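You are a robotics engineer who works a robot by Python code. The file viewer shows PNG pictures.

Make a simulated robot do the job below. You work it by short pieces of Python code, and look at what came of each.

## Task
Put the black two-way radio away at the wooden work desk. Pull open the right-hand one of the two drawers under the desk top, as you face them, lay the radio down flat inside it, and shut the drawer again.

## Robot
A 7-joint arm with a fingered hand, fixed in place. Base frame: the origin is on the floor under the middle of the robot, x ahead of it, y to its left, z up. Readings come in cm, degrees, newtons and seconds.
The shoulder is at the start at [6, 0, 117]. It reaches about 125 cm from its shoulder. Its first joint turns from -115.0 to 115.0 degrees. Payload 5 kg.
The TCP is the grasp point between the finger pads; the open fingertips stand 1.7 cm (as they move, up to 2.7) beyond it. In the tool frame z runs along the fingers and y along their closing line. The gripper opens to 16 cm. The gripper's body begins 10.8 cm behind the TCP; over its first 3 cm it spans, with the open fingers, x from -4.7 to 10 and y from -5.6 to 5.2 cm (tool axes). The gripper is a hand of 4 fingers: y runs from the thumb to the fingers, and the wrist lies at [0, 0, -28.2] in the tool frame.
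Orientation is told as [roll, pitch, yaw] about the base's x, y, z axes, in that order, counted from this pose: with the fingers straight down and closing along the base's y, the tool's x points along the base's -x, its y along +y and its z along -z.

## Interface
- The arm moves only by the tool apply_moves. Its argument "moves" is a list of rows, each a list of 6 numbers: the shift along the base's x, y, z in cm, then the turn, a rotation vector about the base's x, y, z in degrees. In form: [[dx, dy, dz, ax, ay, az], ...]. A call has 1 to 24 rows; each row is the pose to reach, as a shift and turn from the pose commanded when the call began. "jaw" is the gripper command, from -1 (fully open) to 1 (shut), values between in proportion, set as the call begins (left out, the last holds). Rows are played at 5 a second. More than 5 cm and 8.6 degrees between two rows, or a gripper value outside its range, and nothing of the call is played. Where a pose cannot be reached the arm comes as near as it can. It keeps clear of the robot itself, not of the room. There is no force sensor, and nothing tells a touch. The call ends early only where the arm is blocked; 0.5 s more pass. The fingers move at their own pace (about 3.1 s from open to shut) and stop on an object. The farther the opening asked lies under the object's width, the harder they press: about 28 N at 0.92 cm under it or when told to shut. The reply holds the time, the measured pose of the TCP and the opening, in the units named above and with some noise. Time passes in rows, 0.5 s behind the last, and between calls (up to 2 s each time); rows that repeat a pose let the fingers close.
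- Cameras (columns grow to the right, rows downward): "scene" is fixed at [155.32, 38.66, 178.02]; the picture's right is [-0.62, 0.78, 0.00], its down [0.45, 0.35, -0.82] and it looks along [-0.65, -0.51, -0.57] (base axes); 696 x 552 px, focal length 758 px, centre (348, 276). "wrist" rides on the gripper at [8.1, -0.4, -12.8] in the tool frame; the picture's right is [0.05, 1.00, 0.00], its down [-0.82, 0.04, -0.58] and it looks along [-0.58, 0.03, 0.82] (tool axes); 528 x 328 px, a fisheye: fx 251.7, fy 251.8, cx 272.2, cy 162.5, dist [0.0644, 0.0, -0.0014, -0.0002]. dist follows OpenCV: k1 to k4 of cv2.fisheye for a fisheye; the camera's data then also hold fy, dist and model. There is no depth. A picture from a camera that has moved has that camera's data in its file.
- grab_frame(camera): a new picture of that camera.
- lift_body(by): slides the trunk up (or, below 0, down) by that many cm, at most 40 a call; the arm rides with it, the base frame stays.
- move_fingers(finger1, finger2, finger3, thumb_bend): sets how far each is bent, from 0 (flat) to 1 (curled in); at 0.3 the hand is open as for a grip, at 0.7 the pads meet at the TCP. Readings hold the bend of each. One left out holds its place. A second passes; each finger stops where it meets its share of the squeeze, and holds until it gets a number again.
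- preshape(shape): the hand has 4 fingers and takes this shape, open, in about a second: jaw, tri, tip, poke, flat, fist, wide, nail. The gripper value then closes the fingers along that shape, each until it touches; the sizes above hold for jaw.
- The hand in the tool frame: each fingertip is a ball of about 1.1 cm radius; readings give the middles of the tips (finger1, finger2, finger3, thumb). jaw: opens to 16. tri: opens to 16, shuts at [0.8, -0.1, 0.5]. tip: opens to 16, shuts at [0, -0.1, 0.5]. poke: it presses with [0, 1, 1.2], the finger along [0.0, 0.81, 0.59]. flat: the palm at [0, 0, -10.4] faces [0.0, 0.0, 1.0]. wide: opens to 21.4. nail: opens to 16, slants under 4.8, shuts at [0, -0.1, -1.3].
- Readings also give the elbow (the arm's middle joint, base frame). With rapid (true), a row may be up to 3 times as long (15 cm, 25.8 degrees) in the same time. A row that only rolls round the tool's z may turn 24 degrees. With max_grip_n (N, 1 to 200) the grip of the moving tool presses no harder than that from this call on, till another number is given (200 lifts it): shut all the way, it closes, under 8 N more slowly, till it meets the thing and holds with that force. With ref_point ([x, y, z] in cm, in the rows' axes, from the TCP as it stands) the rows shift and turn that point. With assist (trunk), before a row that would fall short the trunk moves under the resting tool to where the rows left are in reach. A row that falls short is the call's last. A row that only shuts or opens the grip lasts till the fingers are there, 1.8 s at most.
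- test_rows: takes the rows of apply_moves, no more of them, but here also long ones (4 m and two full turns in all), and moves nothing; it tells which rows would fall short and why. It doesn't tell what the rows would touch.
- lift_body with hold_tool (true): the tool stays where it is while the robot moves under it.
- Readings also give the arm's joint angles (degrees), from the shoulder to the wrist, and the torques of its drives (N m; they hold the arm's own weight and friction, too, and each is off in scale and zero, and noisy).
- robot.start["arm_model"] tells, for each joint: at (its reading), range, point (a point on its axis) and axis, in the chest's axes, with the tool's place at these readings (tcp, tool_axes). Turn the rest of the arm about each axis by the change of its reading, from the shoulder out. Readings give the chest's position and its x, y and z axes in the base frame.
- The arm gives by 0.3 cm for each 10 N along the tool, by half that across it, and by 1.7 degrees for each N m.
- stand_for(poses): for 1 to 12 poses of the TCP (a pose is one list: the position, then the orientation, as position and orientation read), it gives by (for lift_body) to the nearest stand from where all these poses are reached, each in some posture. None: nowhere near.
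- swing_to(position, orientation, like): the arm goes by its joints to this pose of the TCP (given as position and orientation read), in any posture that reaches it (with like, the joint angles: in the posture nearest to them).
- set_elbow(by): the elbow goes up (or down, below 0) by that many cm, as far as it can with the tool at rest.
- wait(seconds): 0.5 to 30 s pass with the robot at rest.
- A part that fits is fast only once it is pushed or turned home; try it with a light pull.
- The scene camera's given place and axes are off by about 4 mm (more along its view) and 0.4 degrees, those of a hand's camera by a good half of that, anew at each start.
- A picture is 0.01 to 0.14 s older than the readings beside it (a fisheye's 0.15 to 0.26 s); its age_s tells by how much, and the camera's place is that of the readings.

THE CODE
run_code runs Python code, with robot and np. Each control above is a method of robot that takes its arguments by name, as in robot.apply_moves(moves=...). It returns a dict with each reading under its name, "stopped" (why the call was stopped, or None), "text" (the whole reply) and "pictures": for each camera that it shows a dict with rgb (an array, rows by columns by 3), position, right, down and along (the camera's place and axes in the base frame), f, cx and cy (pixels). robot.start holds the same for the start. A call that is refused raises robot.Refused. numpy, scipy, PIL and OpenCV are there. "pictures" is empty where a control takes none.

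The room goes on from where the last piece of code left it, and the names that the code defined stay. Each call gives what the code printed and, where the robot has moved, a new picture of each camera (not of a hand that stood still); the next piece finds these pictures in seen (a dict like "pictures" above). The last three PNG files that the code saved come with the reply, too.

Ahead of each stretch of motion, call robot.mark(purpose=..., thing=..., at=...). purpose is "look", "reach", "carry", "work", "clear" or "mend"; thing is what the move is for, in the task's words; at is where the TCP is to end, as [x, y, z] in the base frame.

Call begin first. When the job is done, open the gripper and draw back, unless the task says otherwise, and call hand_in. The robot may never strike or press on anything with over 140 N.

Request:
begin()

```text
The code runs in /workdir/runs/start0.
t: 0.0
position: [31.81, -43.19, 113.88]
orientation: [0.0, 0.0, 0.0]
grip_width: 15.98
shape: jaw
bend: [0.3, 0.3, 0.3, 0.3]
fingertips: [[3.02, 8.99, 0.68], [0.01, 9.0, 0.71], [-2.94, 8.94, 0.63], [-0.01, -9.23, 0.43]]
joint angles: [75.1, 7.8, 17.4, 119.1, -2.9, 53.6, -146.1]
joint torques: [-0.17, -20.14, 3.04, -12.86, 0.0, 0.18, 0.25]
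elbow: [9.89, -10.43, 165.98]
trunk travel left (down, up): [-52.5, 46.5]
chest position: [-0.02, -0.08, 116.83]
chest axes: [[1.0, -0.0004, 0.0], [0.0004, 1.0, 0.0001], [0.0, -0.0001, 1.0]]
at 0 s; pictures: scene, wrist
```

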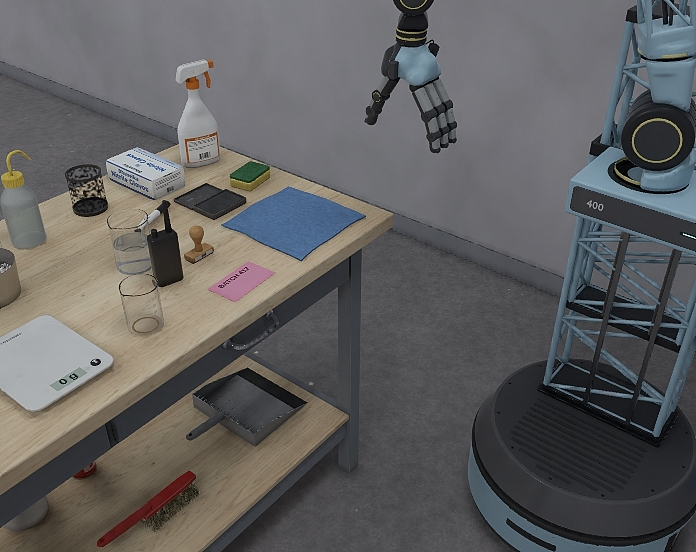

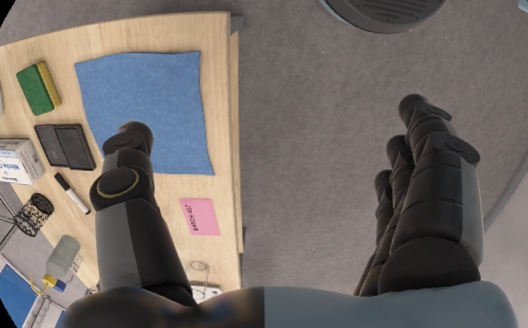

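```python
from PIL import Image
s=robot.start
for k,v in s.items():
    if k!='pictures' and k!='text': print(k,v)
for c,p in s['pictures'].items():
    print(c,{k:v for k,v in p.items() if k!='rgb'})
sc=s['pictures']['scene']; wr=s['pictures']['wrist']
def crop(img,box,scale,name):
    im=Image.fromarray(np.asarray(img).astype(np.uint8)).crop(box)
    im=im.resize((int(im.width*scale),int(im.height*scale)),Image.LANCZOS); im.save(name)
crop(sc['rgb'],(80,170,260,350),6,'a.png')
crop(sc['rgb'],(80,240,400,480),4,'b.png')
crop(wr['rgb'],(0,0,528,328),2.5,'c.png')
```

```text
stopped None
t 0.0
position [31.81, -43.19, 113.88]
orientation [0.0, 0.0, 0.0]
grip_width 15.98
shape jaw
bend [0.3, 0.3, 0.3, 0.3]
fingertips [[3.02, 8.99, 0.68], [0.01, 9.0, 0.71], [-2.94, 8.94, 0.63], [-0.01, -9.23, 0.43]]
joint angles [75.1, 7.8, 17.4, 119.1, -2.9, 53.6, -146.1]
joint torques [-0.17, -20.14, 3.04, -12.86, 0.0, 0.18, 0.25]
elbow [9.89, -10.43, 165.98]
trunk travel left (down, up) [-52.5, 46.5]
chest position [-0.02, -0.08, 116.83]
chest axes [[1.0, -0.0004, 0.0], [0.0004, 1.0, 0.0001], [0.0, -0.0001, 1.0]]
arm_model {'at': [75.13, 7.75, 17.4, 119.06, -2.89, 53.56, -146.14], 'range': [[-112.0, 112.0], [-18.0, 155.0], [-147.0, 147.0], [2.0, 147.0], [-164.0, 164.0], [-115.0, 115.0], [-172.0, 172.0]], 'point': [[6.0, 0.01, -9.99], [6.0, 0.01, 0.01], [6.52, -1.94, 14.85], [10.02, -10.11, 48.92], [17.87, -22.22, 43.63], [31.91, -43.16, 25.03], [31.91, -43.16, 18.03]], 'axis': [[0.0, -0.0001, -1.0], [0.9665, 0.2566, 0.0], [0.0346, -0.1303, 0.9909], [0.8462, 0.5313, 0.0403], [0.448, -0.6684, -0.5938], [0.8306, 0.5569, -0.0003], [-0.0001, -0.0003, -1.0]], 'slides': [False, False, False, False, False, False, False], 'tcp': [31.91, -43.17, -3.15], 'tool_axes': [[-1.0, 0.0003, 0.0001], [0.0003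, 1.0, -0.0003], [-0.0001, -0.0003, -1.0]]}
scene {'position': array([155.32,  38.66, 178.02]), 'right': array([-0.6201,  0.7845,  0.    ]), 'down': array([ 0.4458,  0.3523, -0.8229]), 'along': array([-0.6456, -0.5103, -0.5682]), 'f': 758.3, 'cx': 348.0, 'cy': 276.0, 'age_s': 0.042}
wrist {'position': array([ 23.81, -43.64, 126.51]), 'right': array([-4.990e-02,  9.988e-01,  7.000e-04]), 'down': array([0.8149, 0.0403, 0.5782]), 'along': array([ 0.5775,  0.0294, -0.8159]), 'f': 251.7, 'cx': 272.2, 'cy': 162.5, 'fy': 251.8, 'dist': array([ 0.0644,  0.    , -0.0014, -0.0002]), 'model': 'fisheye', 'age_s': 0.177}
at 0 s; pictures: a.png, b.png, c.png
```

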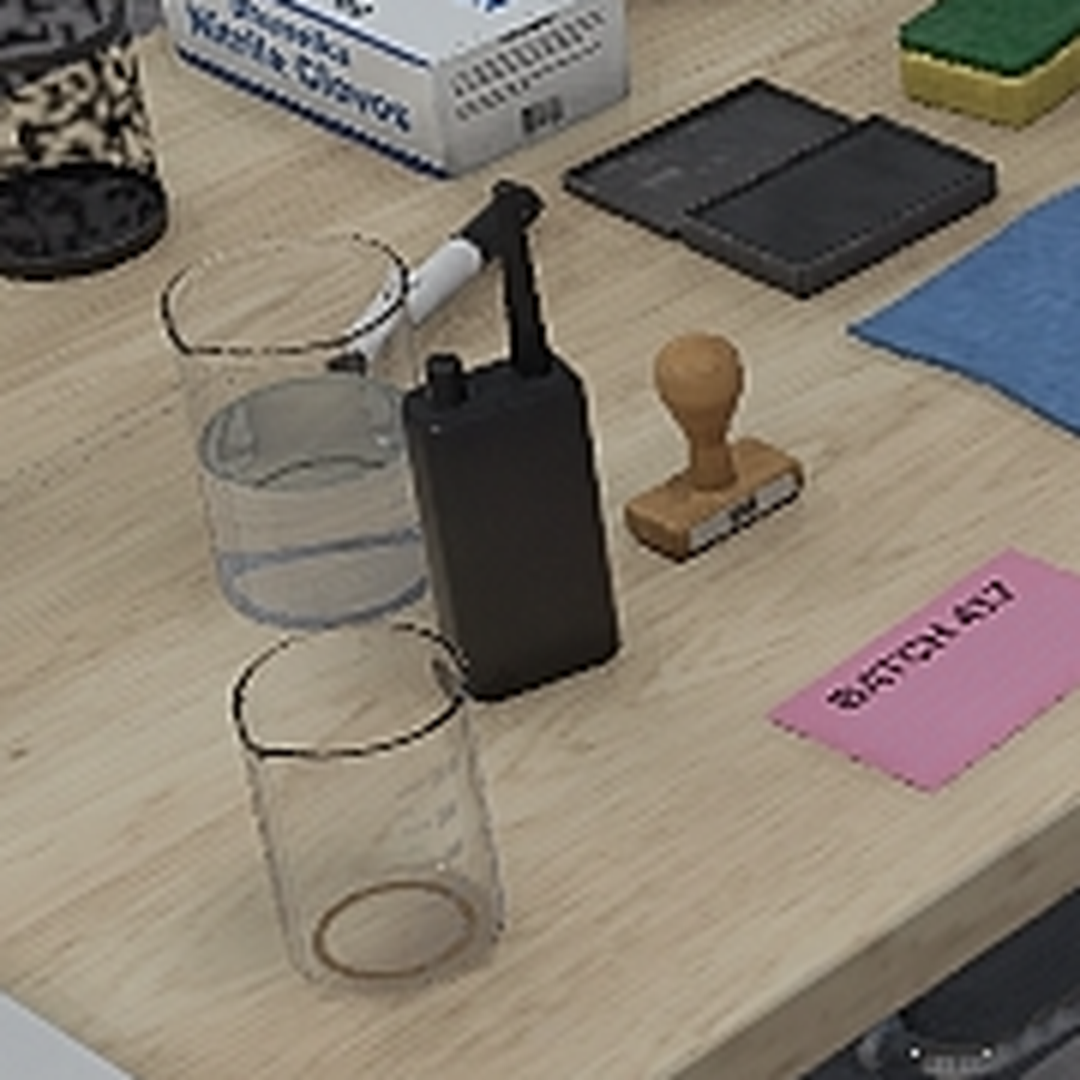

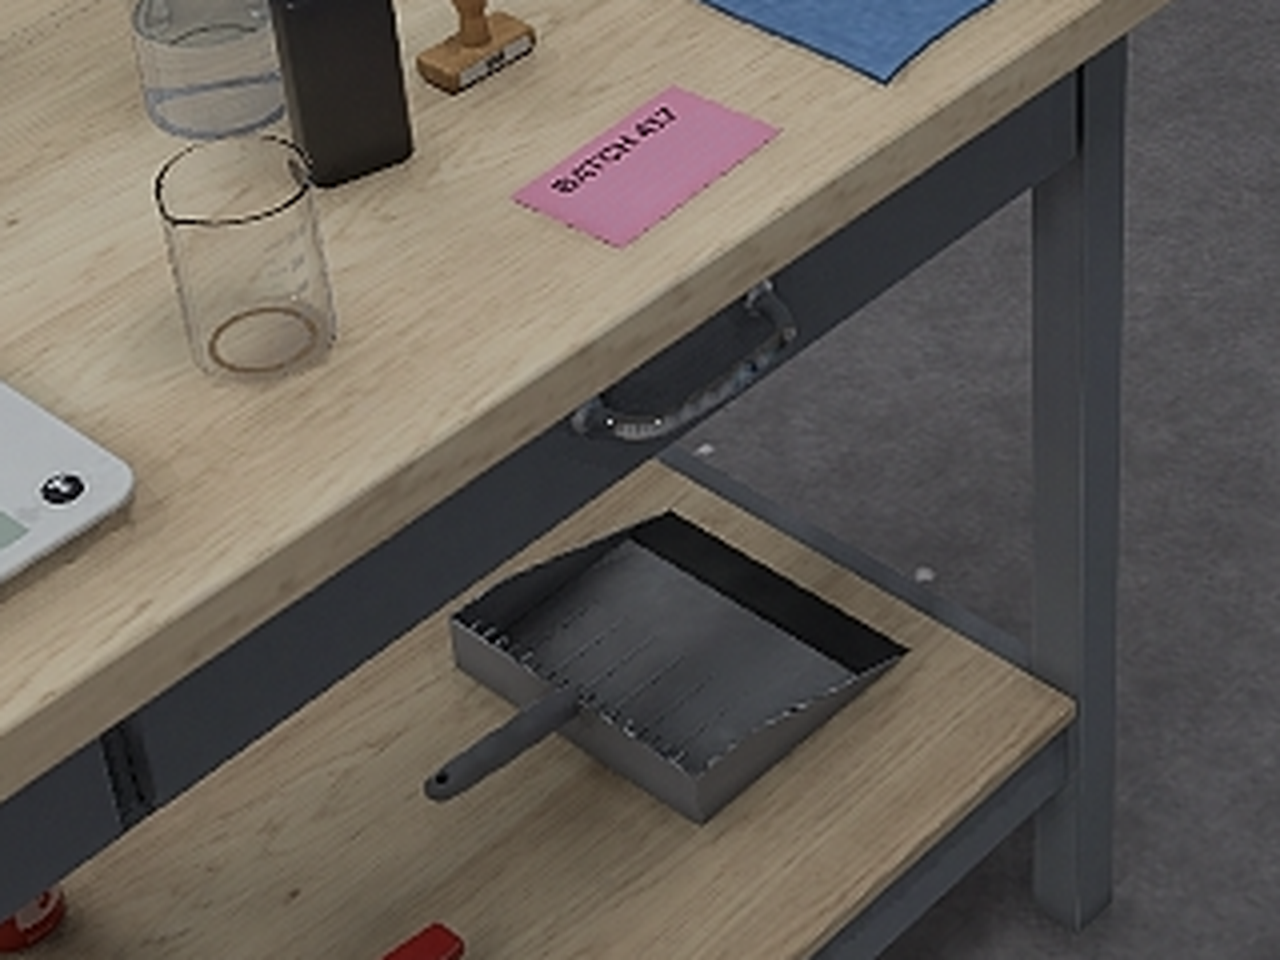

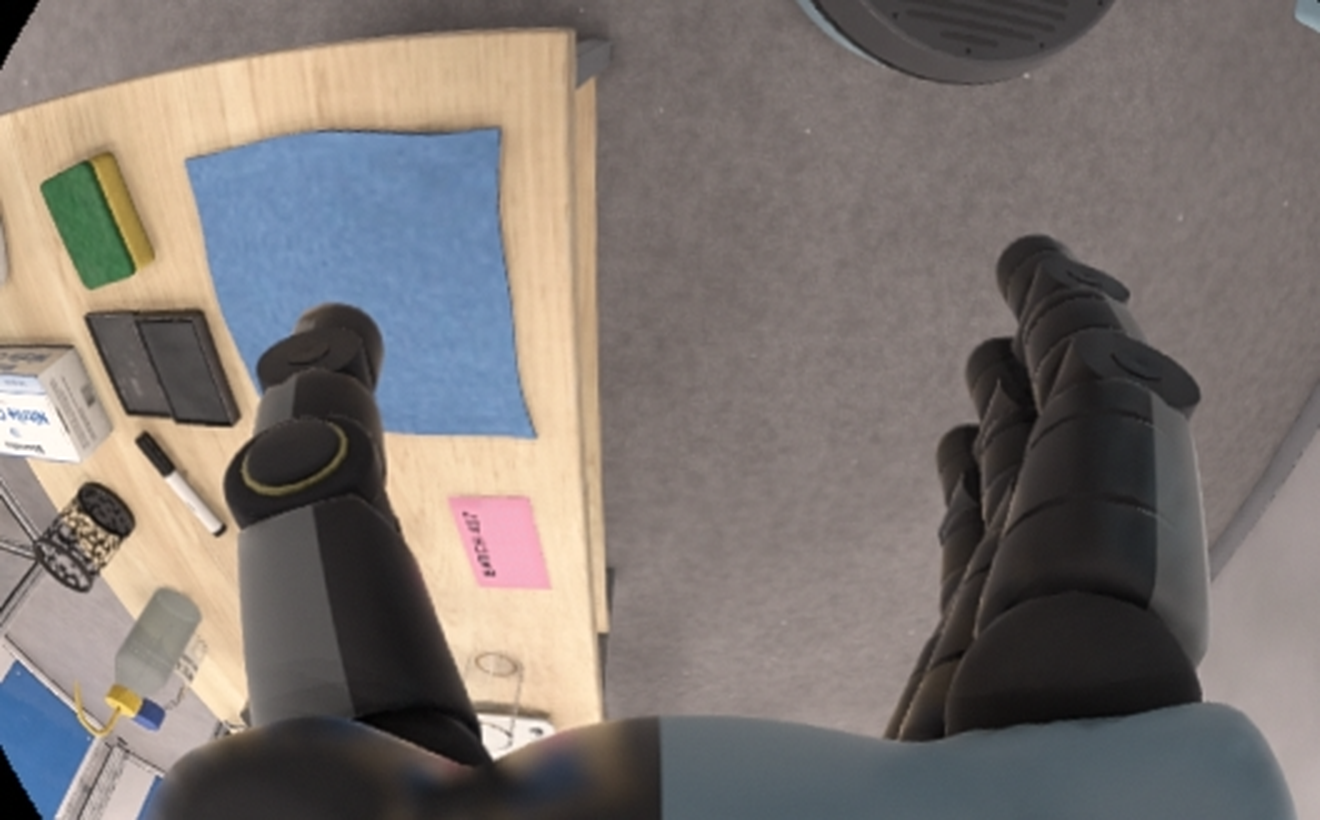

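```python
import cv2
def ray(p,u,v):
    R=np.array([p['right'],p['down'],p['along']]).T
    if p.get('model')=='fisheye':
        x=(u-p['cx'])/p['f']; y=(v-p['cy'])/p['fy']; td=np.hypot(x,y); k=p['dist']; t=td
        for _ in range(20):
            t=t-(t*(1+k[0]*t**2+k[1]*t**4+k[2]*t**6+k[3]*t**8)-td)/(1+3*k[0]*t**2+5*k[1]*t**4+7*k[2]*t**6+9*k[3]*t**8)
        d=np.array([np.sin(t)*x/td,np.sin(t)*y/td,np.cos(t)])
    else:
        d=np.array([(u-p['cx'])/p['f'],(v-p['cy'])/p['f'],1.])
    d=R@d; return np.array(p['position'],float),d/np.linalg.norm(d)
def proj(p,X):
    R=np.array([p['right'],p['down'],p['along']])
    c=R@(np.array(X,float)-p['position'])
    if p.get('model')=='fisheye':
        r=np.hypot(c[0],c[1]); t=np.arctan2(r,c[2]); k=p['dist']
        td=t*(1+k[0]*t**2+k[1]*t**4+k[2]*t**6+k[3]*t**8)
        return np.array([p['cx']+p['f']*td*c[0]/r,p['cy']+p['fy']*td*c[1]/r])
    return np.array([p['cx']+p['f']*c[0]/c[2],p['cy']+p['f']*c[1]/c[2]])
def tri(*obs):
    A=np.zeros((3,3));b=np.zeros(3);rs=[]
    for p,u,v in obs:
        o,d=ray(p,u,v);M=np.eye(3)-np.outer(d,d);A+=M;b+=M@o;rs.append((o,M))
    X=np.linalg.solve(A,b)
    return X.round(2),[round(float(np.linalg.norm(M@(X-o))),2) for o,M in rs]
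def hit(p,u,v,ax,val):
    o,d=ray(p,u,v);return (o+d*(val-o[ax])/d[ax]).round(2)
crop(sc['rgb'],(200,150,420,320),6,'a.png')
crop(wr['rgb'],(0,0,264,164),5,'b.png')
crop(wr['rgb'],(130,150,270,310),7,'c.png')
```

```text
at 0 s; pictures: a.png, b.png, c.png
```

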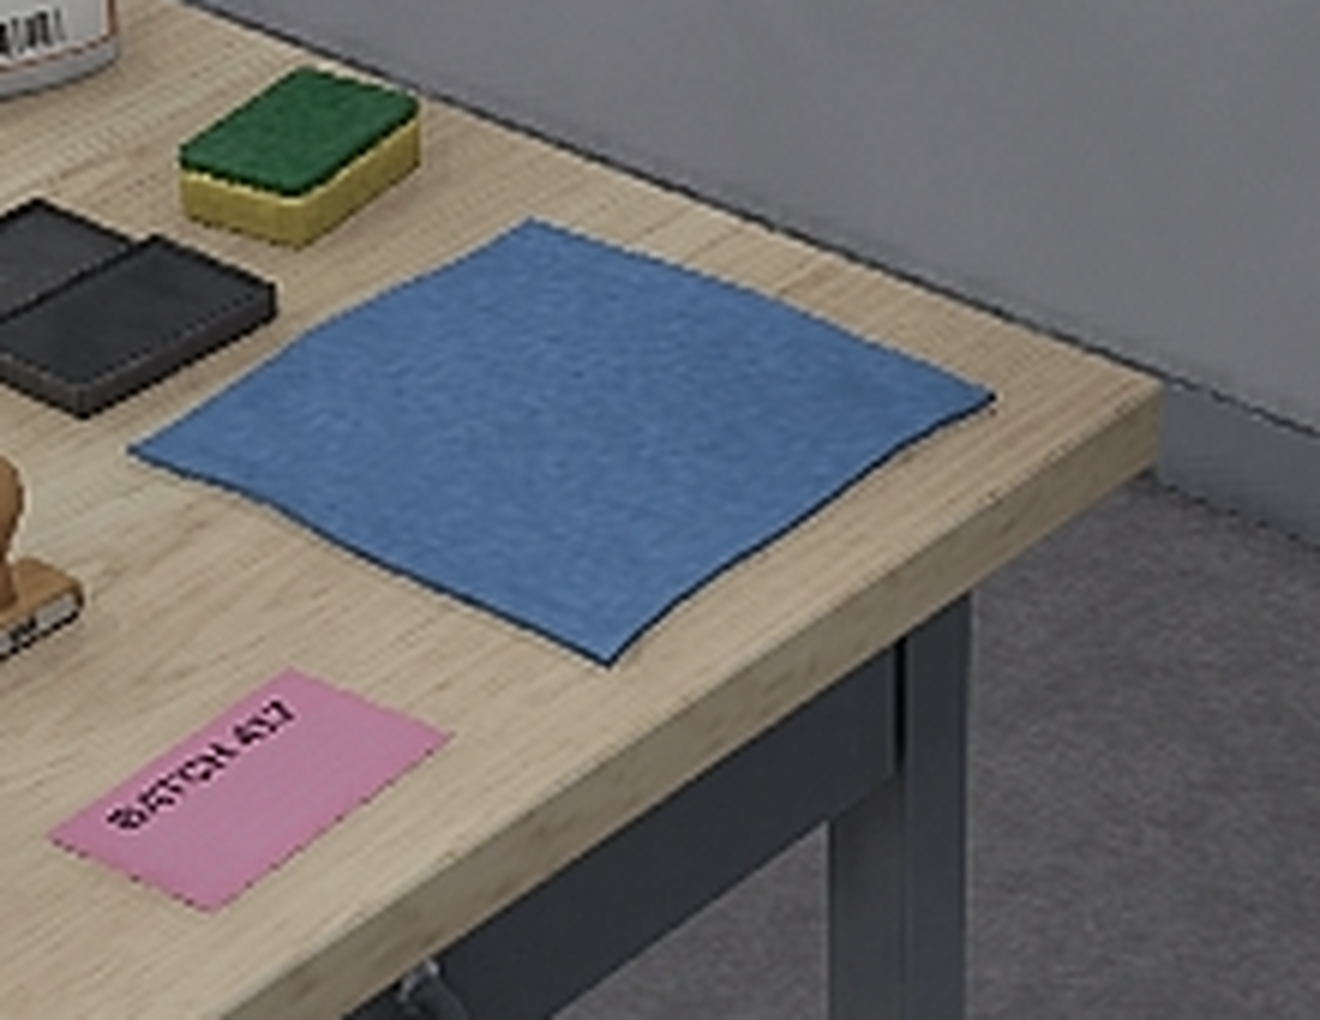

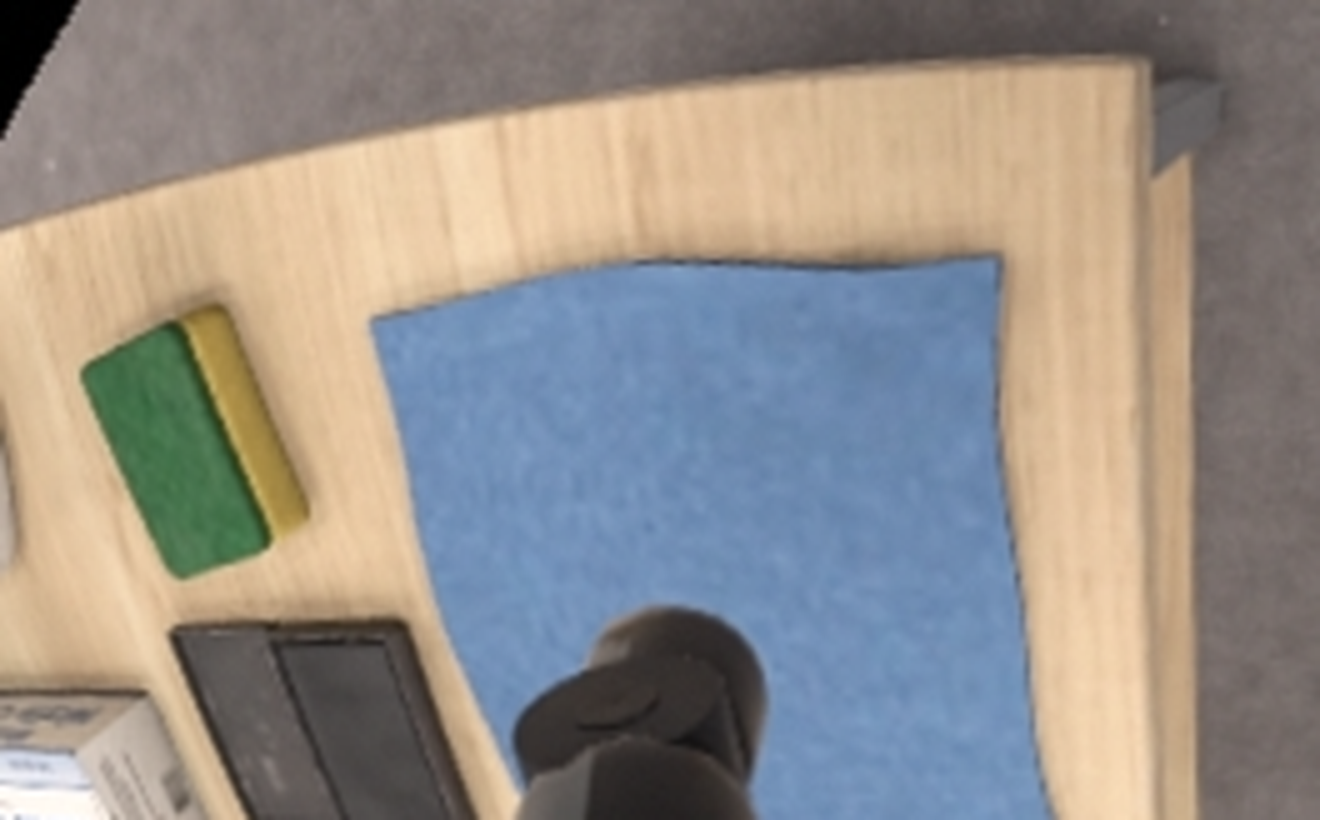

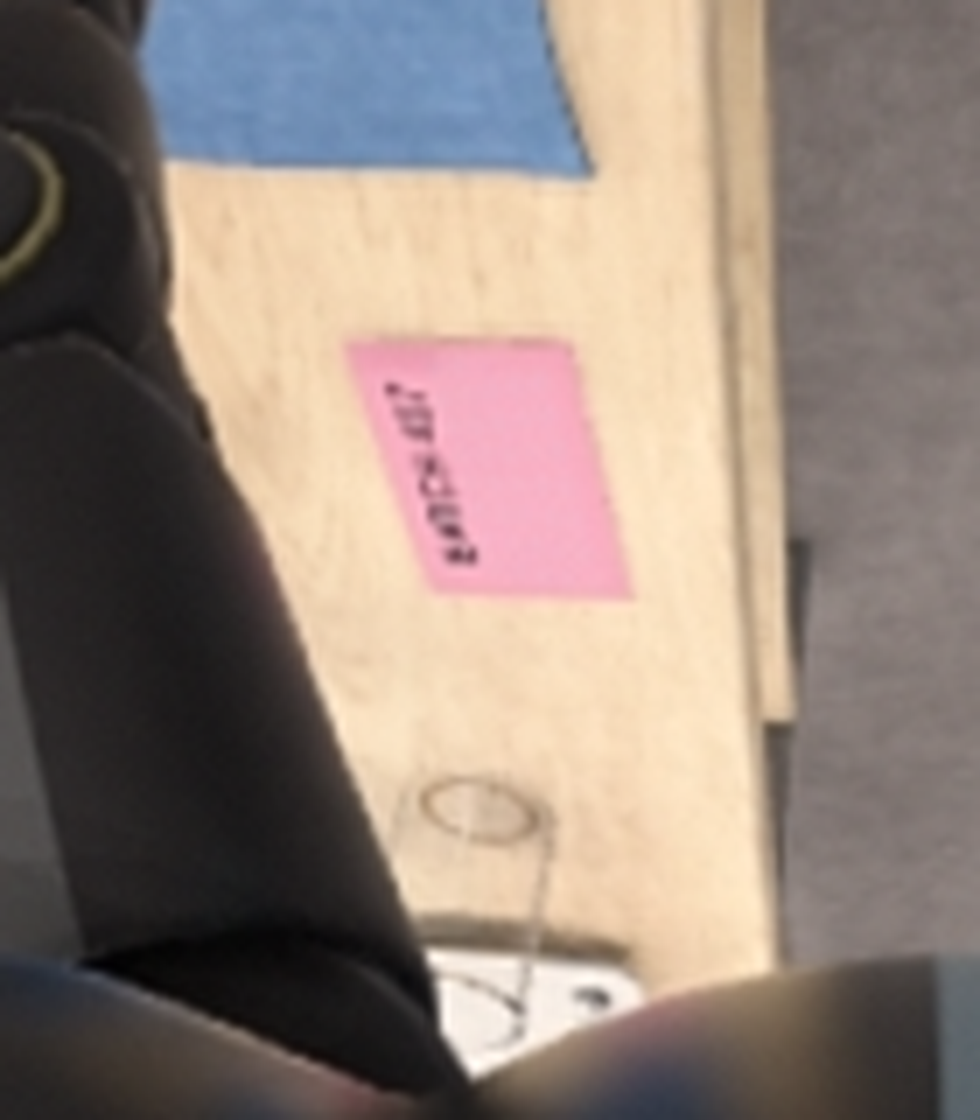

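```python
A=lambda u,v:(200+u/6,150+v/6)
B=lambda u,v:(u/5,v/5)
C=lambda u,v:(130+u/7,150+v/7)
pairs={'corner':(A(1160,385),B(1146,61)),'cl1':(A(996,398),B(1000,257)),'cl2':(A(531,217),B(371,320)),'cl3':(A(609,663),C(594,178)),
'p1':(A(291,668),C(343,342)),'p2':(A(454,737),C(573,342)),'p3':(A(210,912),C(635,599)),'p4':(A(48,836),C(436,593)),
'ring':((80+395/6,170+929/6),C(478,810))}
for k,(a,b) in pairs.items():
    print(k,tri((sc,*a),(wr,*b)), tri((sc,a[0]-.5,a[1]-.5),(wr,b[0]-.5,b[1]-.5)))
```

```text
corner (array([ 25.35, -49.98,  87.49]), [0.26, 0.26]) (array([ 25.3 , -50.1 ,  87.55]), [0.32, 0.32])
cl1 (array([ 31.01, -54.2 ,  88.02]), [0.0, 0.0]) (array([ 30.95, -54.32,  88.06]), [0.06, 0.06])
cl2 (array([ 31.54, -78.1 ,  88.27]), [0.14, 0.14]) (array([ 31.46, -78.28,  88.27]), [0.21, 0.21])
cl3 (array([ 54.75, -53.48,  88.08]), [0.09, 0.09]) (array([ 54.67, -53.62,  88.08]), [0.15, 0.15])
p1 (array([ 61.95, -62.3 ,  87.97]), [0.1, 0.1]) (array([ 61.88, -62.46,  87.94]), [0.16, 0.16])
p2 (array([ 61.44, -54.82,  87.87]), [0.12, 0.12]) (array([ 61.36, -54.97,  87.85]), [0.17, 0.17])
p3 (array([ 74.08, -54.04,  87.89]), [0.19, 0.19]) (array([ 73.99, -54.21,  87.85]), [0.24, 0.24])
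p4 (array([ 74.49, -61.39,  87.95]), [0.19, 0.19]) (array([ 74.42, -61.56,  87.9 ]), [0.24, 0.24])
ring (array([ 89.76, -62.32,  87.75]), [0.18, 0.18]) (array([ 89.68, -62.52,  87.68]), [0.24, 0.24])
at 0 s; pictures: none, as the robot has not moved
```

```python
Z=87.9
a=lambda u,v:(80+u/6,170+v/6)
b=lambda u,v:(80+u/4,240+v/4)
for k,uv in {'radio bl':a(490,702),'radio br':a(622,655),'radio back l':a(445,660),'stamp l':a(680,562),'stamp r':a(805,487),'stamp ll':a(628,530),'beaker2':a(325,575),'beaker1':a(395,929),'scale':b(135,500)}.items():
    print(k,hit(sc,*uv,2,Z))
for k,uv in {'edge1':b(0,750),'edge2':b(600,345),'edge3':A(1160,385),'e4':A(215,1020)}.items():
    print(k,hit(sc,*uv,2,Z))
print('leg foot',hit(sc,*b(1080,930),2,0),hit(sc,*b(1113,910),2,0),hit(sc,*b(1033,903),2,0))
for y in (-51,-52,-53,-54,-55):
    print(y,'handle feet',hit(sc,*b(585,418),1,y),hit(sc,*b(762,294),1,y),'drawer',hit(sc,*b(1077,152),1,y),hit(sc,*b(155,803),1,y))
print('top bottom',hit(sc,*A(1158,462),1,-50))
# average several frames to cut the grain
fr=[robot.grab_frame(camera='scene') for i in range(8)]
print(fr[0].keys())
```

```text
radio bl [ 79.71 -69.76  87.9 ]
radio br [ 75.02 -68.36  87.9 ]
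radio back l [ 79.02 -72.93  87.9 ]
stamp l [ 69.82 -71.15  87.9 ]
stamp r [ 63.62 -71.28  87.9 ]
stamp ll [ 69.57 -74.19  87.9 ]
beaker2 [ 78.21 -80.43  87.9 ]
beaker1 [ 89.81 -62.42  87.9 ]
scale [100.86 -57.77  87.9 ]
edge1 [113.82 -49.56  87.9 ]
edge2 [ 80.13 -49.48  87.9 ]
edge3 [ 26.01 -49.85  87.9 ]
e4 [ 78.07 -49.99  87.9 ]
leg foot [ 34.19 -56.32   0.  ] [ 31.12 -55.56   0.  ] [ 34.34 -60.74   0.  ]
-51 handle feet [ 80.3  -51.    82.71] [ 67.67 -51.    82.75] drawer [ 41.42 -51.    77.37] [107.04 -51.    78.2 ]
-52 handle feet [ 79.46 -52.    81.64] [ 66.7  -52.    81.69] drawer [ 40.15 -52.    76.24] [106.5  -52.    77.08]
-53 handle feet [ 78.62 -53.    80.58] [ 65.72 -53.    80.63] drawer [ 38.88 -53.    75.12] [105.96 -53.    75.97]
-54 handle feet [ 77.79 -54.    79.52] [ 64.74 -54.    79.57] drawer [ 37.61 -54.    74.  ] [105.43 -54.    74.86]
-55 handle feet [ 76.95 -55.    78.46] [ 63.76 -55.    78.5 ] drawer [ 36.34 -55.    72.88] [104.89 -55.    73.74]
top bottom [ 25.71 -50.    84.16]
dict_keys(['stopped', 'text', 'taken', 'pictures'])
at 0 s; pictures: none, as the robot has not moved
```

```python
def avg(cam,n=12):
    fr=[robot.grab_frame(camera=cam)['pictures'][cam] for i in range(n)]
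    p=dict(fr[-1]); p['rgb']=np.mean([f['rgb'].astype(float) for f in fr],0); return p
sc0=avg('scene',16)
def gam(img,g=0.6): return 255*(np.clip(img,0,255)/255)**g
crop(gam(sc0['rgb']),(205,290,305,370),12,'a.png')
crop(gam(sc0['rgb'],.5),(125,190,215,300),10,'b.png')
crop(gam(sc0['rgb']),(0,230,400,552),3,'c.png')
```

```text
at 0 s; pictures: a.png, b.png, c.png
```

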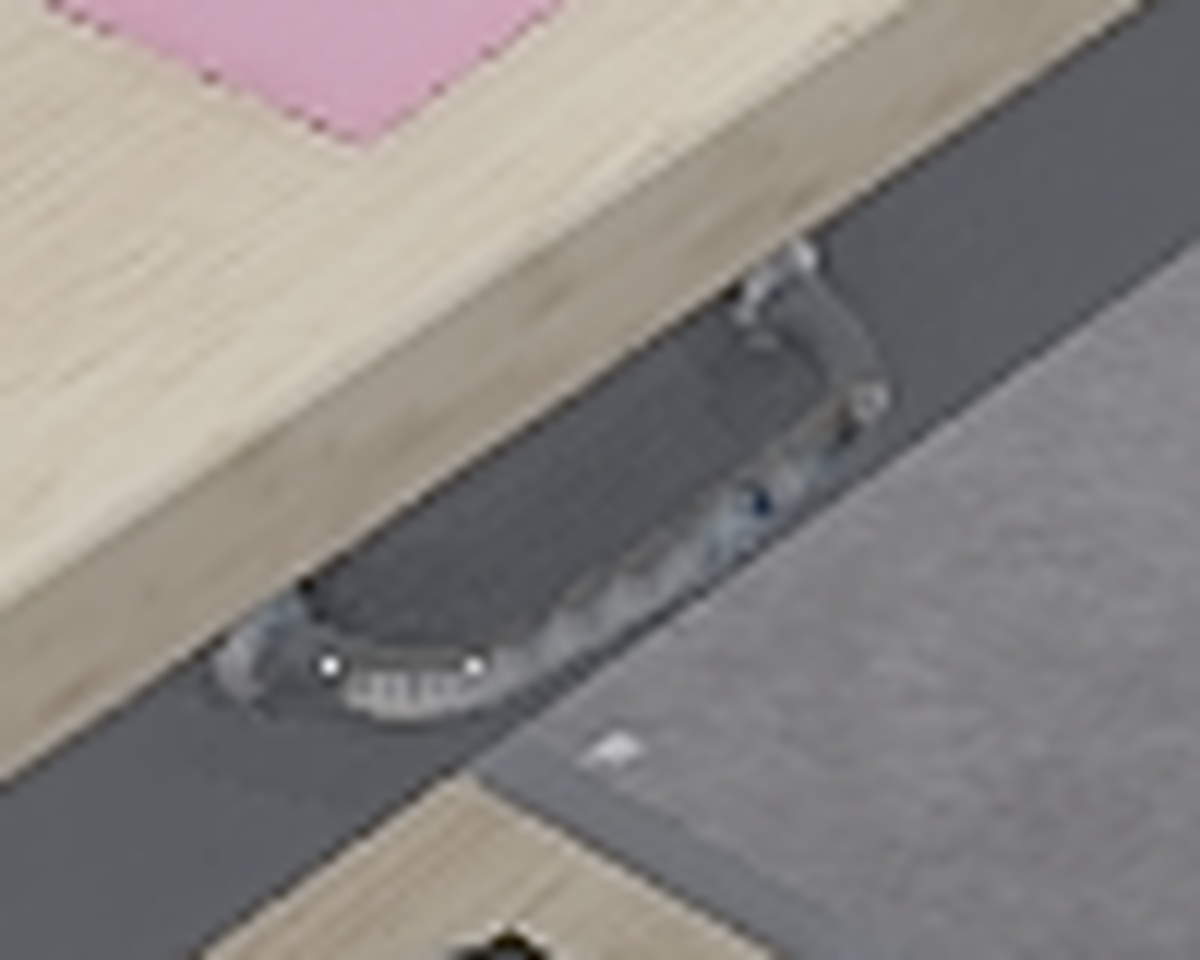

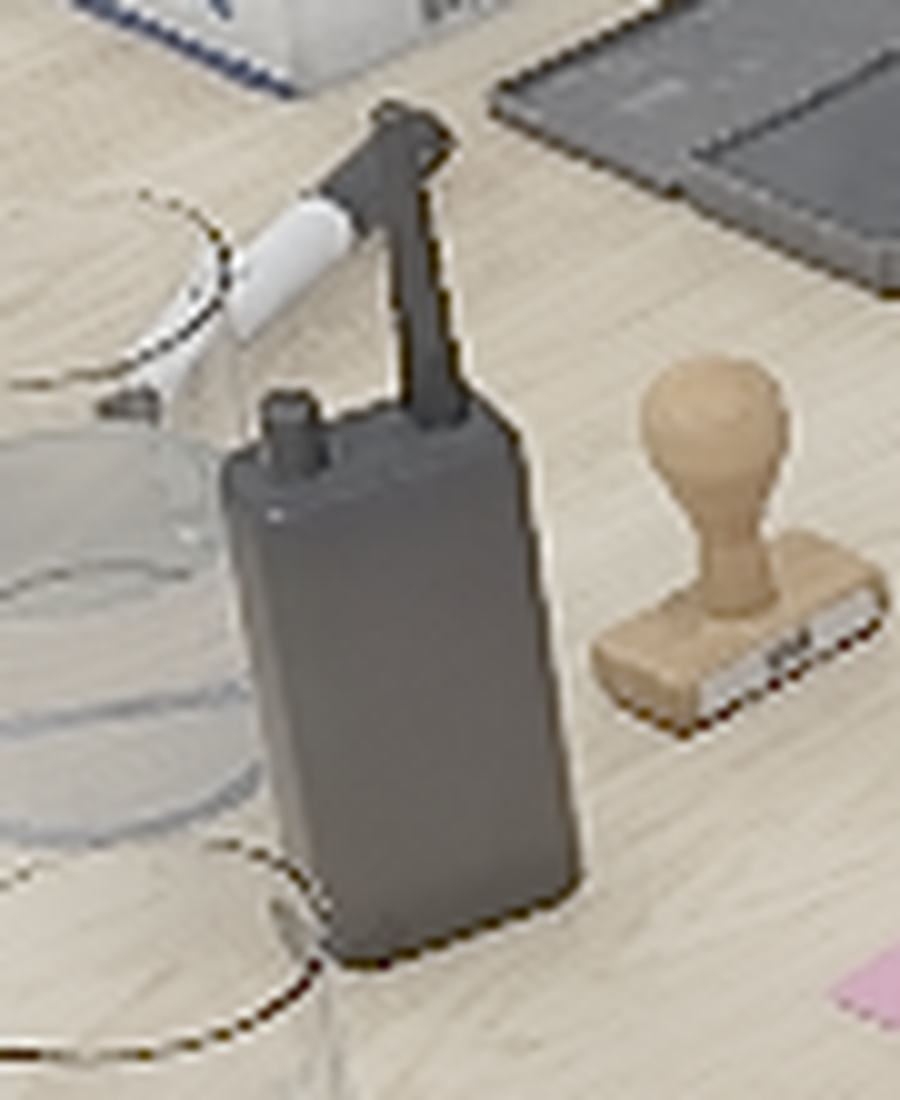

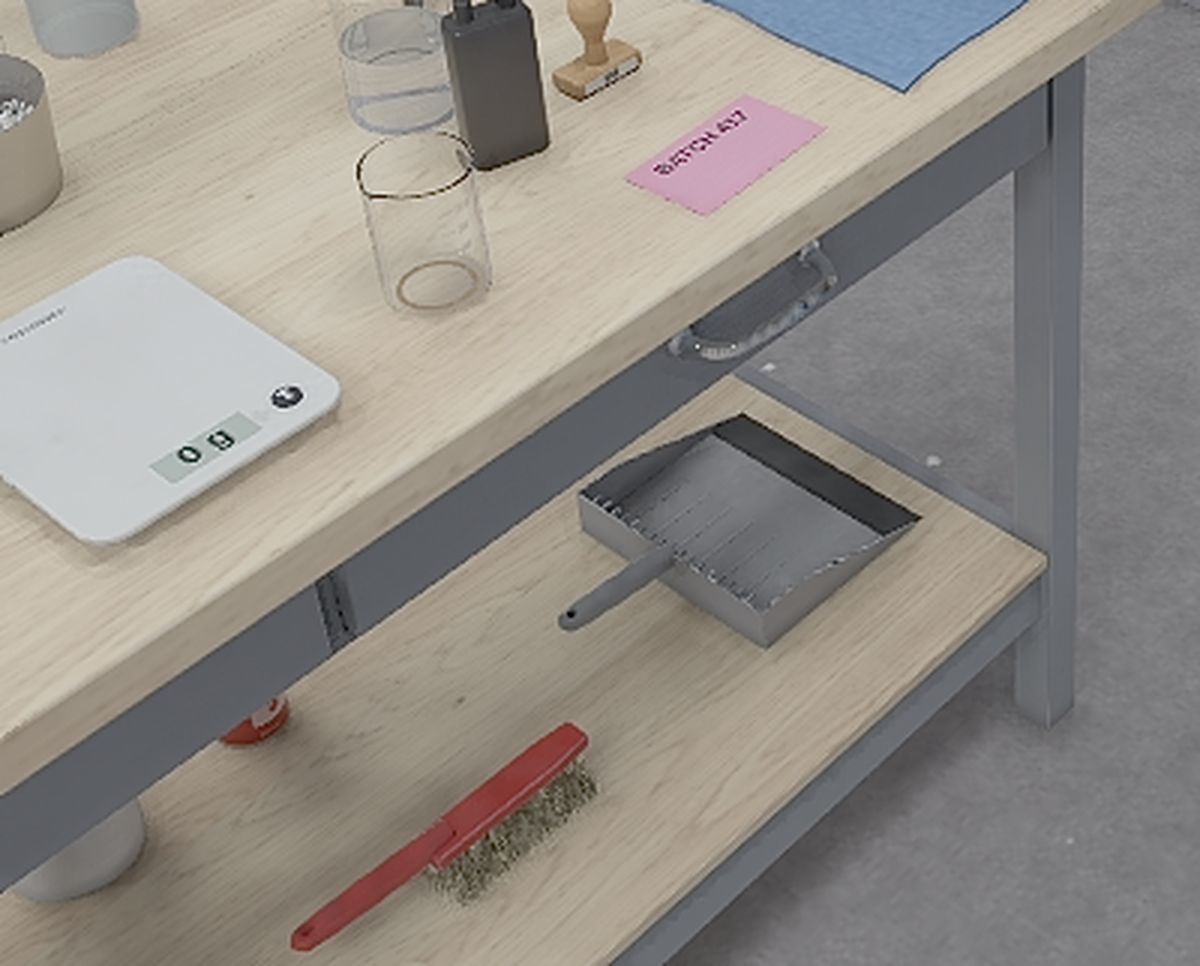

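```python
from scipy.optimize import least_squares
from scipy.spatial.transform import Rotation as Rot, Slerp
rb=lambda u,v:np.array((125+u/10-.5,190+v/10-.5))
obs={(1,1,0):rb(345,980),(-1,1,0):rb(588,888),(1,1,1):rb(265,522),(-1,1,1):rb(528,438),(1,-1,1):rb(215,460),(-1,-1,1):rb(470,383)}
def boxpt(q,s):
    cx,cy,yaw,w,d,h=q; c,sn=np.cos(yaw),np.sin(yaw)
    return np.array([cx+s[0]*w/2*c-s[1]*d/2*sn,cy+s[0]*w/2*sn+s[1]*d/2*c,Z+s[2]*h])
r=least_squares(lambda q:np.concatenate([proj(sc,boxpt(q,s))-uv for s,uv in obs.items()]),[77,-70,-.28,5.5,3.3,11])
rq=r.x;print(rq,np.degrees(rq[2]),r.fun.round(1))
ab=hit(sc,*rb(435,415),2,Z+rq[5]);print('ant base',ab)
for z in (104,105,106,107): print(hit(sc,*rb(392,108),2,z))
# beakers: rim ellipse centre above the base
for nm,basec,rimc,l,r_ in (('b1',a(397,922),a(350,688),a(233,700),a(468,676)),('b2',a(325,560),a(286,293),a(162,305),a(411,280))):
    B0=hit(sc,*basec,2,Z+.2)
    o,d=ray(sc,*rimc); t=((B0-o)[:2]@d[:2])/(d[:2]@d[:2]); T=o+t*d
    print(nm,B0,T.round(2),np.linalg.norm(hit(sc,*l,2,T[2])-hit(sc,*r_,2,T[2]))/2)
o,d=ray(sc,*a(700,335)); B0=np.array([66.7,-72.7,Z]); t=((B0-o)[:2]@d[:2])/(d[:2]@d[:2]); print('stamp top',o+t*d)
hb=lambda u,v:(205+u/12-.5,290+v/12-.5)
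for y in (-54,-55,-56):
    f1=hit(sc,*hb(268,645),1,y); f2=hit(sc,*hb(778,290),1,y); z=(f1[2]+f2[2])/2
    print(y,f1,f2,'bar',hit(sc,*hb(560,645),2,z),hit(sc,*hb(800,470),2,z))
```

```text
[ 77.08539687 -70.60343682  -0.29777065   5.47552506   2.65824775
  11.00634155] -17.061001403317526 [ 0.  -0.3  0.4  0.2  0.1 -0.1 -0.3  0.  -0.2  0.3 -0.  -0.1]
ant base [ 75.37 -70.62  98.91]
[ 73.18 -73.45 104.  ]
[ 74.29 -71.93 105.  ]
[ 75.4  -70.42 106.  ]
[ 76.51 -68.9  107.  ]
b1 [ 89.68 -62.43  88.1 ] [ 89.73 -62.46  97.25] 3.525354592094246
b2 [ 77.77 -80.93  88.1 ] [ 77.43 -80.71  99.02] 4.156094921918885
stamp top [ 66.49266113 -72.53436787  95.24727499]
-54 [ 77.6  -54.    79.72] [ 65.09 -54.    79.73] bar [ 74.55 -50.14  79.72] [ 68.59 -50.2   79.72]
-55 [ 76.76 -55.    78.66] [ 64.12 -55.    78.67] bar [ 73.68 -51.1   78.66] [ 67.65 -51.16  78.66]
-56 [ 75.92 -56.    77.6 ] [ 63.14 -56.    77.61] bar [ 72.81 -52.05  77.6 ] [ 66.71 -52.12  77.6 ]
at 0 s; pictures: none, as the robot has not moved
```

```python
R0=np.diag([-1.,1,-1])
def ori2R(o): return Rot.from_euler('xyz',o,degrees=True).as_matrix()@R0
def R2ori(R): return Rot.from_matrix(R@R0.T).as_euler('xyz',degrees=True)
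def frame(z,x):
    z=np.array(z,float);z/=np.linalg.norm(z);x=np.array(x,float);x-=z*(x@z);x/=np.linalg.norm(x)
    return np.array([x,np.cross(z,x),z]).T
cmdP=np.array([31.85,-43.2,113.8]); cmdR=R0.copy()
def torows(poses):
    return [list(np.round(np.concatenate([np.array(P)-cmdP,Rot.from_matrix(R@cmdR.T).as_rotvec(degrees=True)]),3).astype(float)) for P,R in poses]
def show(r):
    for k in ('t','stopped','position','orientation','grip_width','bend','fingertips','joint angles','joint torques','elbow','chest position'): print(k,r.get(k))
def play(poses,**kw):
    global cmdP,cmdR,last
    r=robot.apply_moves(moves=[[float(x) for x in row] for row in torows(poses)],**kw); last=r
    if r['stopped'] is None: cmdP,cmdR=np.array(poses[-1][0],float),poses[-1][1].copy()
    else: print('STOPPED',r['text'])
    show(r); print('cmd',cmdP.round(2),R2ori(cmdR).round(1)); return r
def test(poses):
    r=robot.test_rows(moves=[[float(x) for x in row] for row in torows(poses)]); print(r['text']); return r
am=s['arm_model']
def fk(q,chest=(0,0,116.83),all_=False):
    T=np.eye(4);pts=[]
    for i in range(7):
        R=Rot.from_rotvec(np.array(am['axis'][i])/np.linalg.norm(am['axis'][i])*np.radians(q[i]-am['at'][i])).as_matrix();p=np.array(am['point'][i])
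        pts.append(T[:3,:3]@p+T[:3,3]+chest)
        M=np.eye(4);M[:3,:3]=R;M[:3,3]=p-R@p;T=T@M
    P=T[:3,:3]@np.array(am['tcp'])+T[:3,3]+chest; R=T[:3,:3]@np.array(am['tool_axes']).T
    return (P,R,pts) if all_ else (P,R)
lo,hi=np.array(am['range']).T
def ik(P,R,q0,chest=(0,0,116.83)):
    def f(q):
        p,r=fk(q,chest);return np.concatenate([p-P,Rot.from_matrix(r@R.T).as_rotvec(degrees=True),0.01*(q-q0)])
    r=least_squares(f,np.clip(q0,lo+1e-3,hi-1e-3),bounds=(lo,hi));return r.x,np.linalg.norm(r.fun[:6])
def lin(P0,Ra,P1,Rb,n):
    sl=Slerp([0,1],Rot.from_matrix([Ra,Rb]))
    return [(np.array(P0)+(np.array(P1)-np.array(P0))*t,sl(t).as_matrix()) for t in np.arange(1,n+1)/n]
def sim(keys,q,chest=(0,0,116.83)):
    P,R=fk(q,chest)
    for nm,P1,R1 in keys:
        emax=0
        for p,r in lin(P,R,P1,R1,10):
            q,e=ik(p,r,q,chest);emax=max(e,emax)
        P,R=np.array(P1,float),R1
        print(nm,q.round(0),round(emax,2),'elbow',fk(q,chest,True)[2][3].round(0))
    return q
RH=frame((0,-1,0),(-1,0,0))
yaw=rq[2]; nrm=np.array([-np.sin(yaw),np.cos(yaw),0]); wid=np.array([np.cos(yaw),np.sin(yaw),0]); up=np.array([0,0,1.])
def RG(t): t=np.radians(t); return frame(-nrm*np.cos(t)-up*np.sin(t),up)
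def RP(t): t=np.radians(t); return frame((np.sin(t),0,-np.cos(t)),(-1,0,0))
keys=[('pre',(69.6,-40,77.7),RH),('grip',(69.6,-53,77.7),RH),('pull',(69.6,-26,77.7),RH),('up',(72,-25,100),RH),('prer',(78,-60,106),RG(12)),('rad',(77,-70.6,95),RG(12)),('lift',(77,-66,110),RG(12)),('over',(70,-40,100),RP(12)),('place',(70,-40,76),RP(12)),('up',(70,-40,95),RP(12)),('out',(70,-18,90),RH),('push',(70,-52,77.7),RH)]
sim(keys,np.array(am['at']))
test([(P,R) for n,P,R in keys[:7]])
```

```text
pre [  8.  80.  -4.  87. -97.  84. -13.] 0.02 elbow [ 55.  -7. 121.]
grip [  15.   82.   -9.   81. -103.   77.  -15.] 0.0 elbow [ 54. -14. 120.]
pull [ -0.  79.   2.  89. -90.  92. -12.] 0.0 elbow [ 56.   1. 122.]
up [ -1.  57.   3. 100. -89.  93. -23.] 0.0 elbow [ 50.   1. 141.]
prer [  23.   64.    1.   61.  -84.   79. -146.] 0.01 elbow [ 49. -18. 135.]
rad [  29.   78.   -0.   45.  -86.   73. -148.] 0.0 elbow [ 49. -24. 123.]
lift [  27.   63.    1.   57.  -85.   76. -151.] 0.0 elbow [ 48. -21. 135.]
over [  57.   40.   32.   95.  -21.   41. -108.] 0.0 elbow [ 27. -28. 153.]
place [  50.   58.   22.   94.  -29.   22. -103.] 0.0 elbow [ 36. -33. 140.]
up [  56.   44.   30.   96.  -23.   37. -107.] 0.0 elbow [ 29. -29. 150.]
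out [-26.  70. -22.  97. -66.  76. -21.] 0.01 elbow [ 50.  20. 131.]
push [ -3.  88. -33.  81. -81.  58. -14.] 0.0 elbow [ 56.  -0. 115.]
every row is in reach
fingertips at the last pose, as now bent (base frame): [[68.1, -64.6, 112.8], [68.3, -64.0, 109.9], [68.4, -63.4, 107.0], [85.7, -69.0, 110.0]]
at 0 s; pictures: scene, wrist
```

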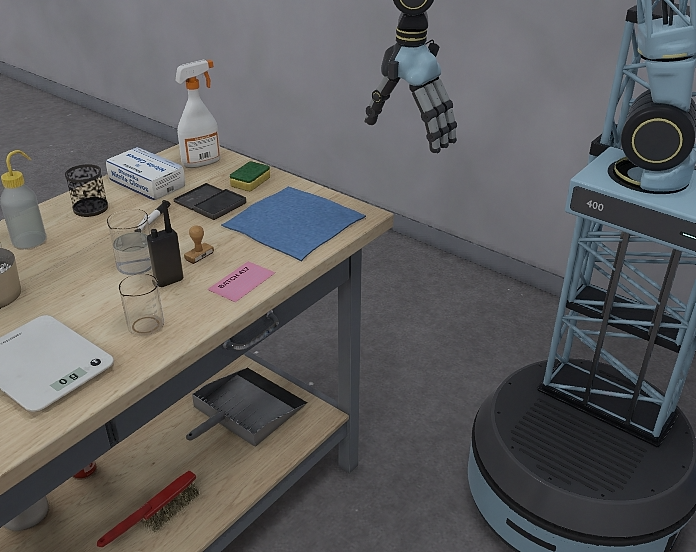

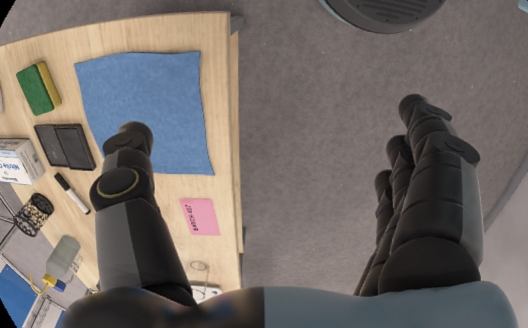

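```python
def ease(n,k=0.25):
    # trapezoid profile
    t=(np.arange(n)+.5)/n; v=np.minimum(1,np.minimum(t,1-t)/k); v=np.maximum(v,0.15); return np.cumsum(v)/v.sum()
def bez(pts,t):
    p=[np.array(x,float) for x in pts]
    while len(p)>1: p=[(1-t)*p[i]+t*p[i+1] for i in range(len(p)-1)]
    return p[0]
def curve(pts,Rb,n,rt=(0,1),k=0.25):
    pts=[cmdP]+list(pts); sl=Slerp([0,1],Rot.from_matrix([cmdR,Rb]))
    tt=np.linspace(0,1,400); PP=np.array([bez(pts,t) for t in tt]); S=np.concatenate([[0],np.cumsum(np.linalg.norm(np.diff(PP,axis=0),axis=1))]); S/=max(S[-1],1e-9)
    out=[]
    for u in ease(n,k):
        u=min(u,1); out.append((bez(pts,np.interp(u,S,tt)),sl(np.clip((u-rt[0])/(rt[1]-rt[0]),0,1)).as_matrix()))
    return out
def steps(ps):
    ps=[(cmdP,cmdR)]+ps
    return max(np.linalg.norm(b[0]-a[0]) for a,b in zip(ps,ps[1:])),max(np.degrees(Rot.from_matrix(b[1]@a[1].T).magnitude()) for a,b in zip(ps,ps[1:]))
jw=lambda w:1-2*w/16
ps=curve([(58,-36,106),(69.6,-32,82),(69.6,-41,77.7)],RH,20,rt=(0,.92)); print(steps(ps))
robot.mark(purpose='reach',thing='handle of the right-hand drawer',at=[69.6,-41,77.7])
r=play(ps,jaw=jw(4.0))
```

```text
(np.float64(3.7614503672806423), np.float64(6.478548805067679))
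t 4.7
stopped None
position [69.56, -40.92, 77.68]
orientation [-89.9, 0.1, 0.0]
grip_width 4.0
bend [0.6, 0.6, 0.6, 0.6]
fingertips [[3.06, 3.05, 0.7], [0.02, 3.03, 0.67], [-3.02, 2.98, 0.61], [-0.01, -3.28, 0.41]]
joint angles [9.6, 79.4, -2.3, 87.0, -99.3, 85.4, -13.1]
joint torques [0.43, -45.03, -0.82, -5.27, -0.59, 2.24, 0.21]
elbow [55.06, -8.28, 121.5]
chest position [0.12, 0.1, 116.58]
cmd [ 69.6 -41.   77.7] [-90.   0.   0.]
at 5 s; pictures: scene, wrist
```

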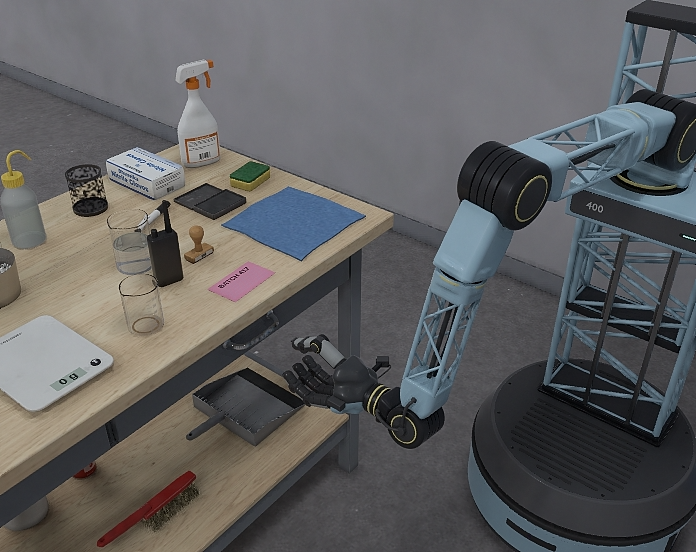

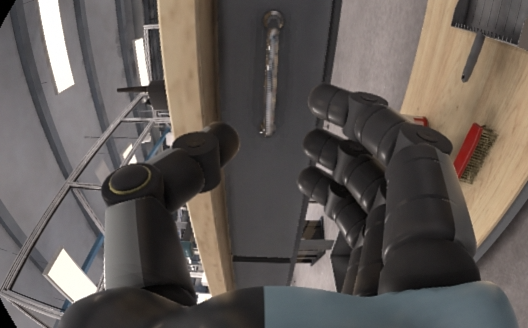

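```python
w1=avg('wrist',6); s1=avg('scene',6)
print({k:v for k,v in w1.items() if k!='rgb'})
crop(gam(w1['rgb']),(200,0,350,150),8,'a.png')
crop(gam(w1['rgb']),(90,60,240,310),5,'b.png')
crop(gam(s1['rgb']),(270,320,410,430),9,'c.png')
```

```text
{'position': array([ 61.62, -28.14,  78.2 ]), 'right': array([-0.0528,  0.0018, -0.9986]), 'down': array([ 0.8148,  0.5781, -0.0421]), 'along': array([ 0.5773, -0.8159, -0.032 ]), 'f': 251.7, 'cx': 272.2, 'cy': 162.5, 'fy': 251.8, 'dist': array([ 0.0644,  0.    , -0.0014, -0.0002]), 'model': 'fisheye', 'age_s': 0.193}
at 5 s; pictures: a.png, b.png, c.png
```

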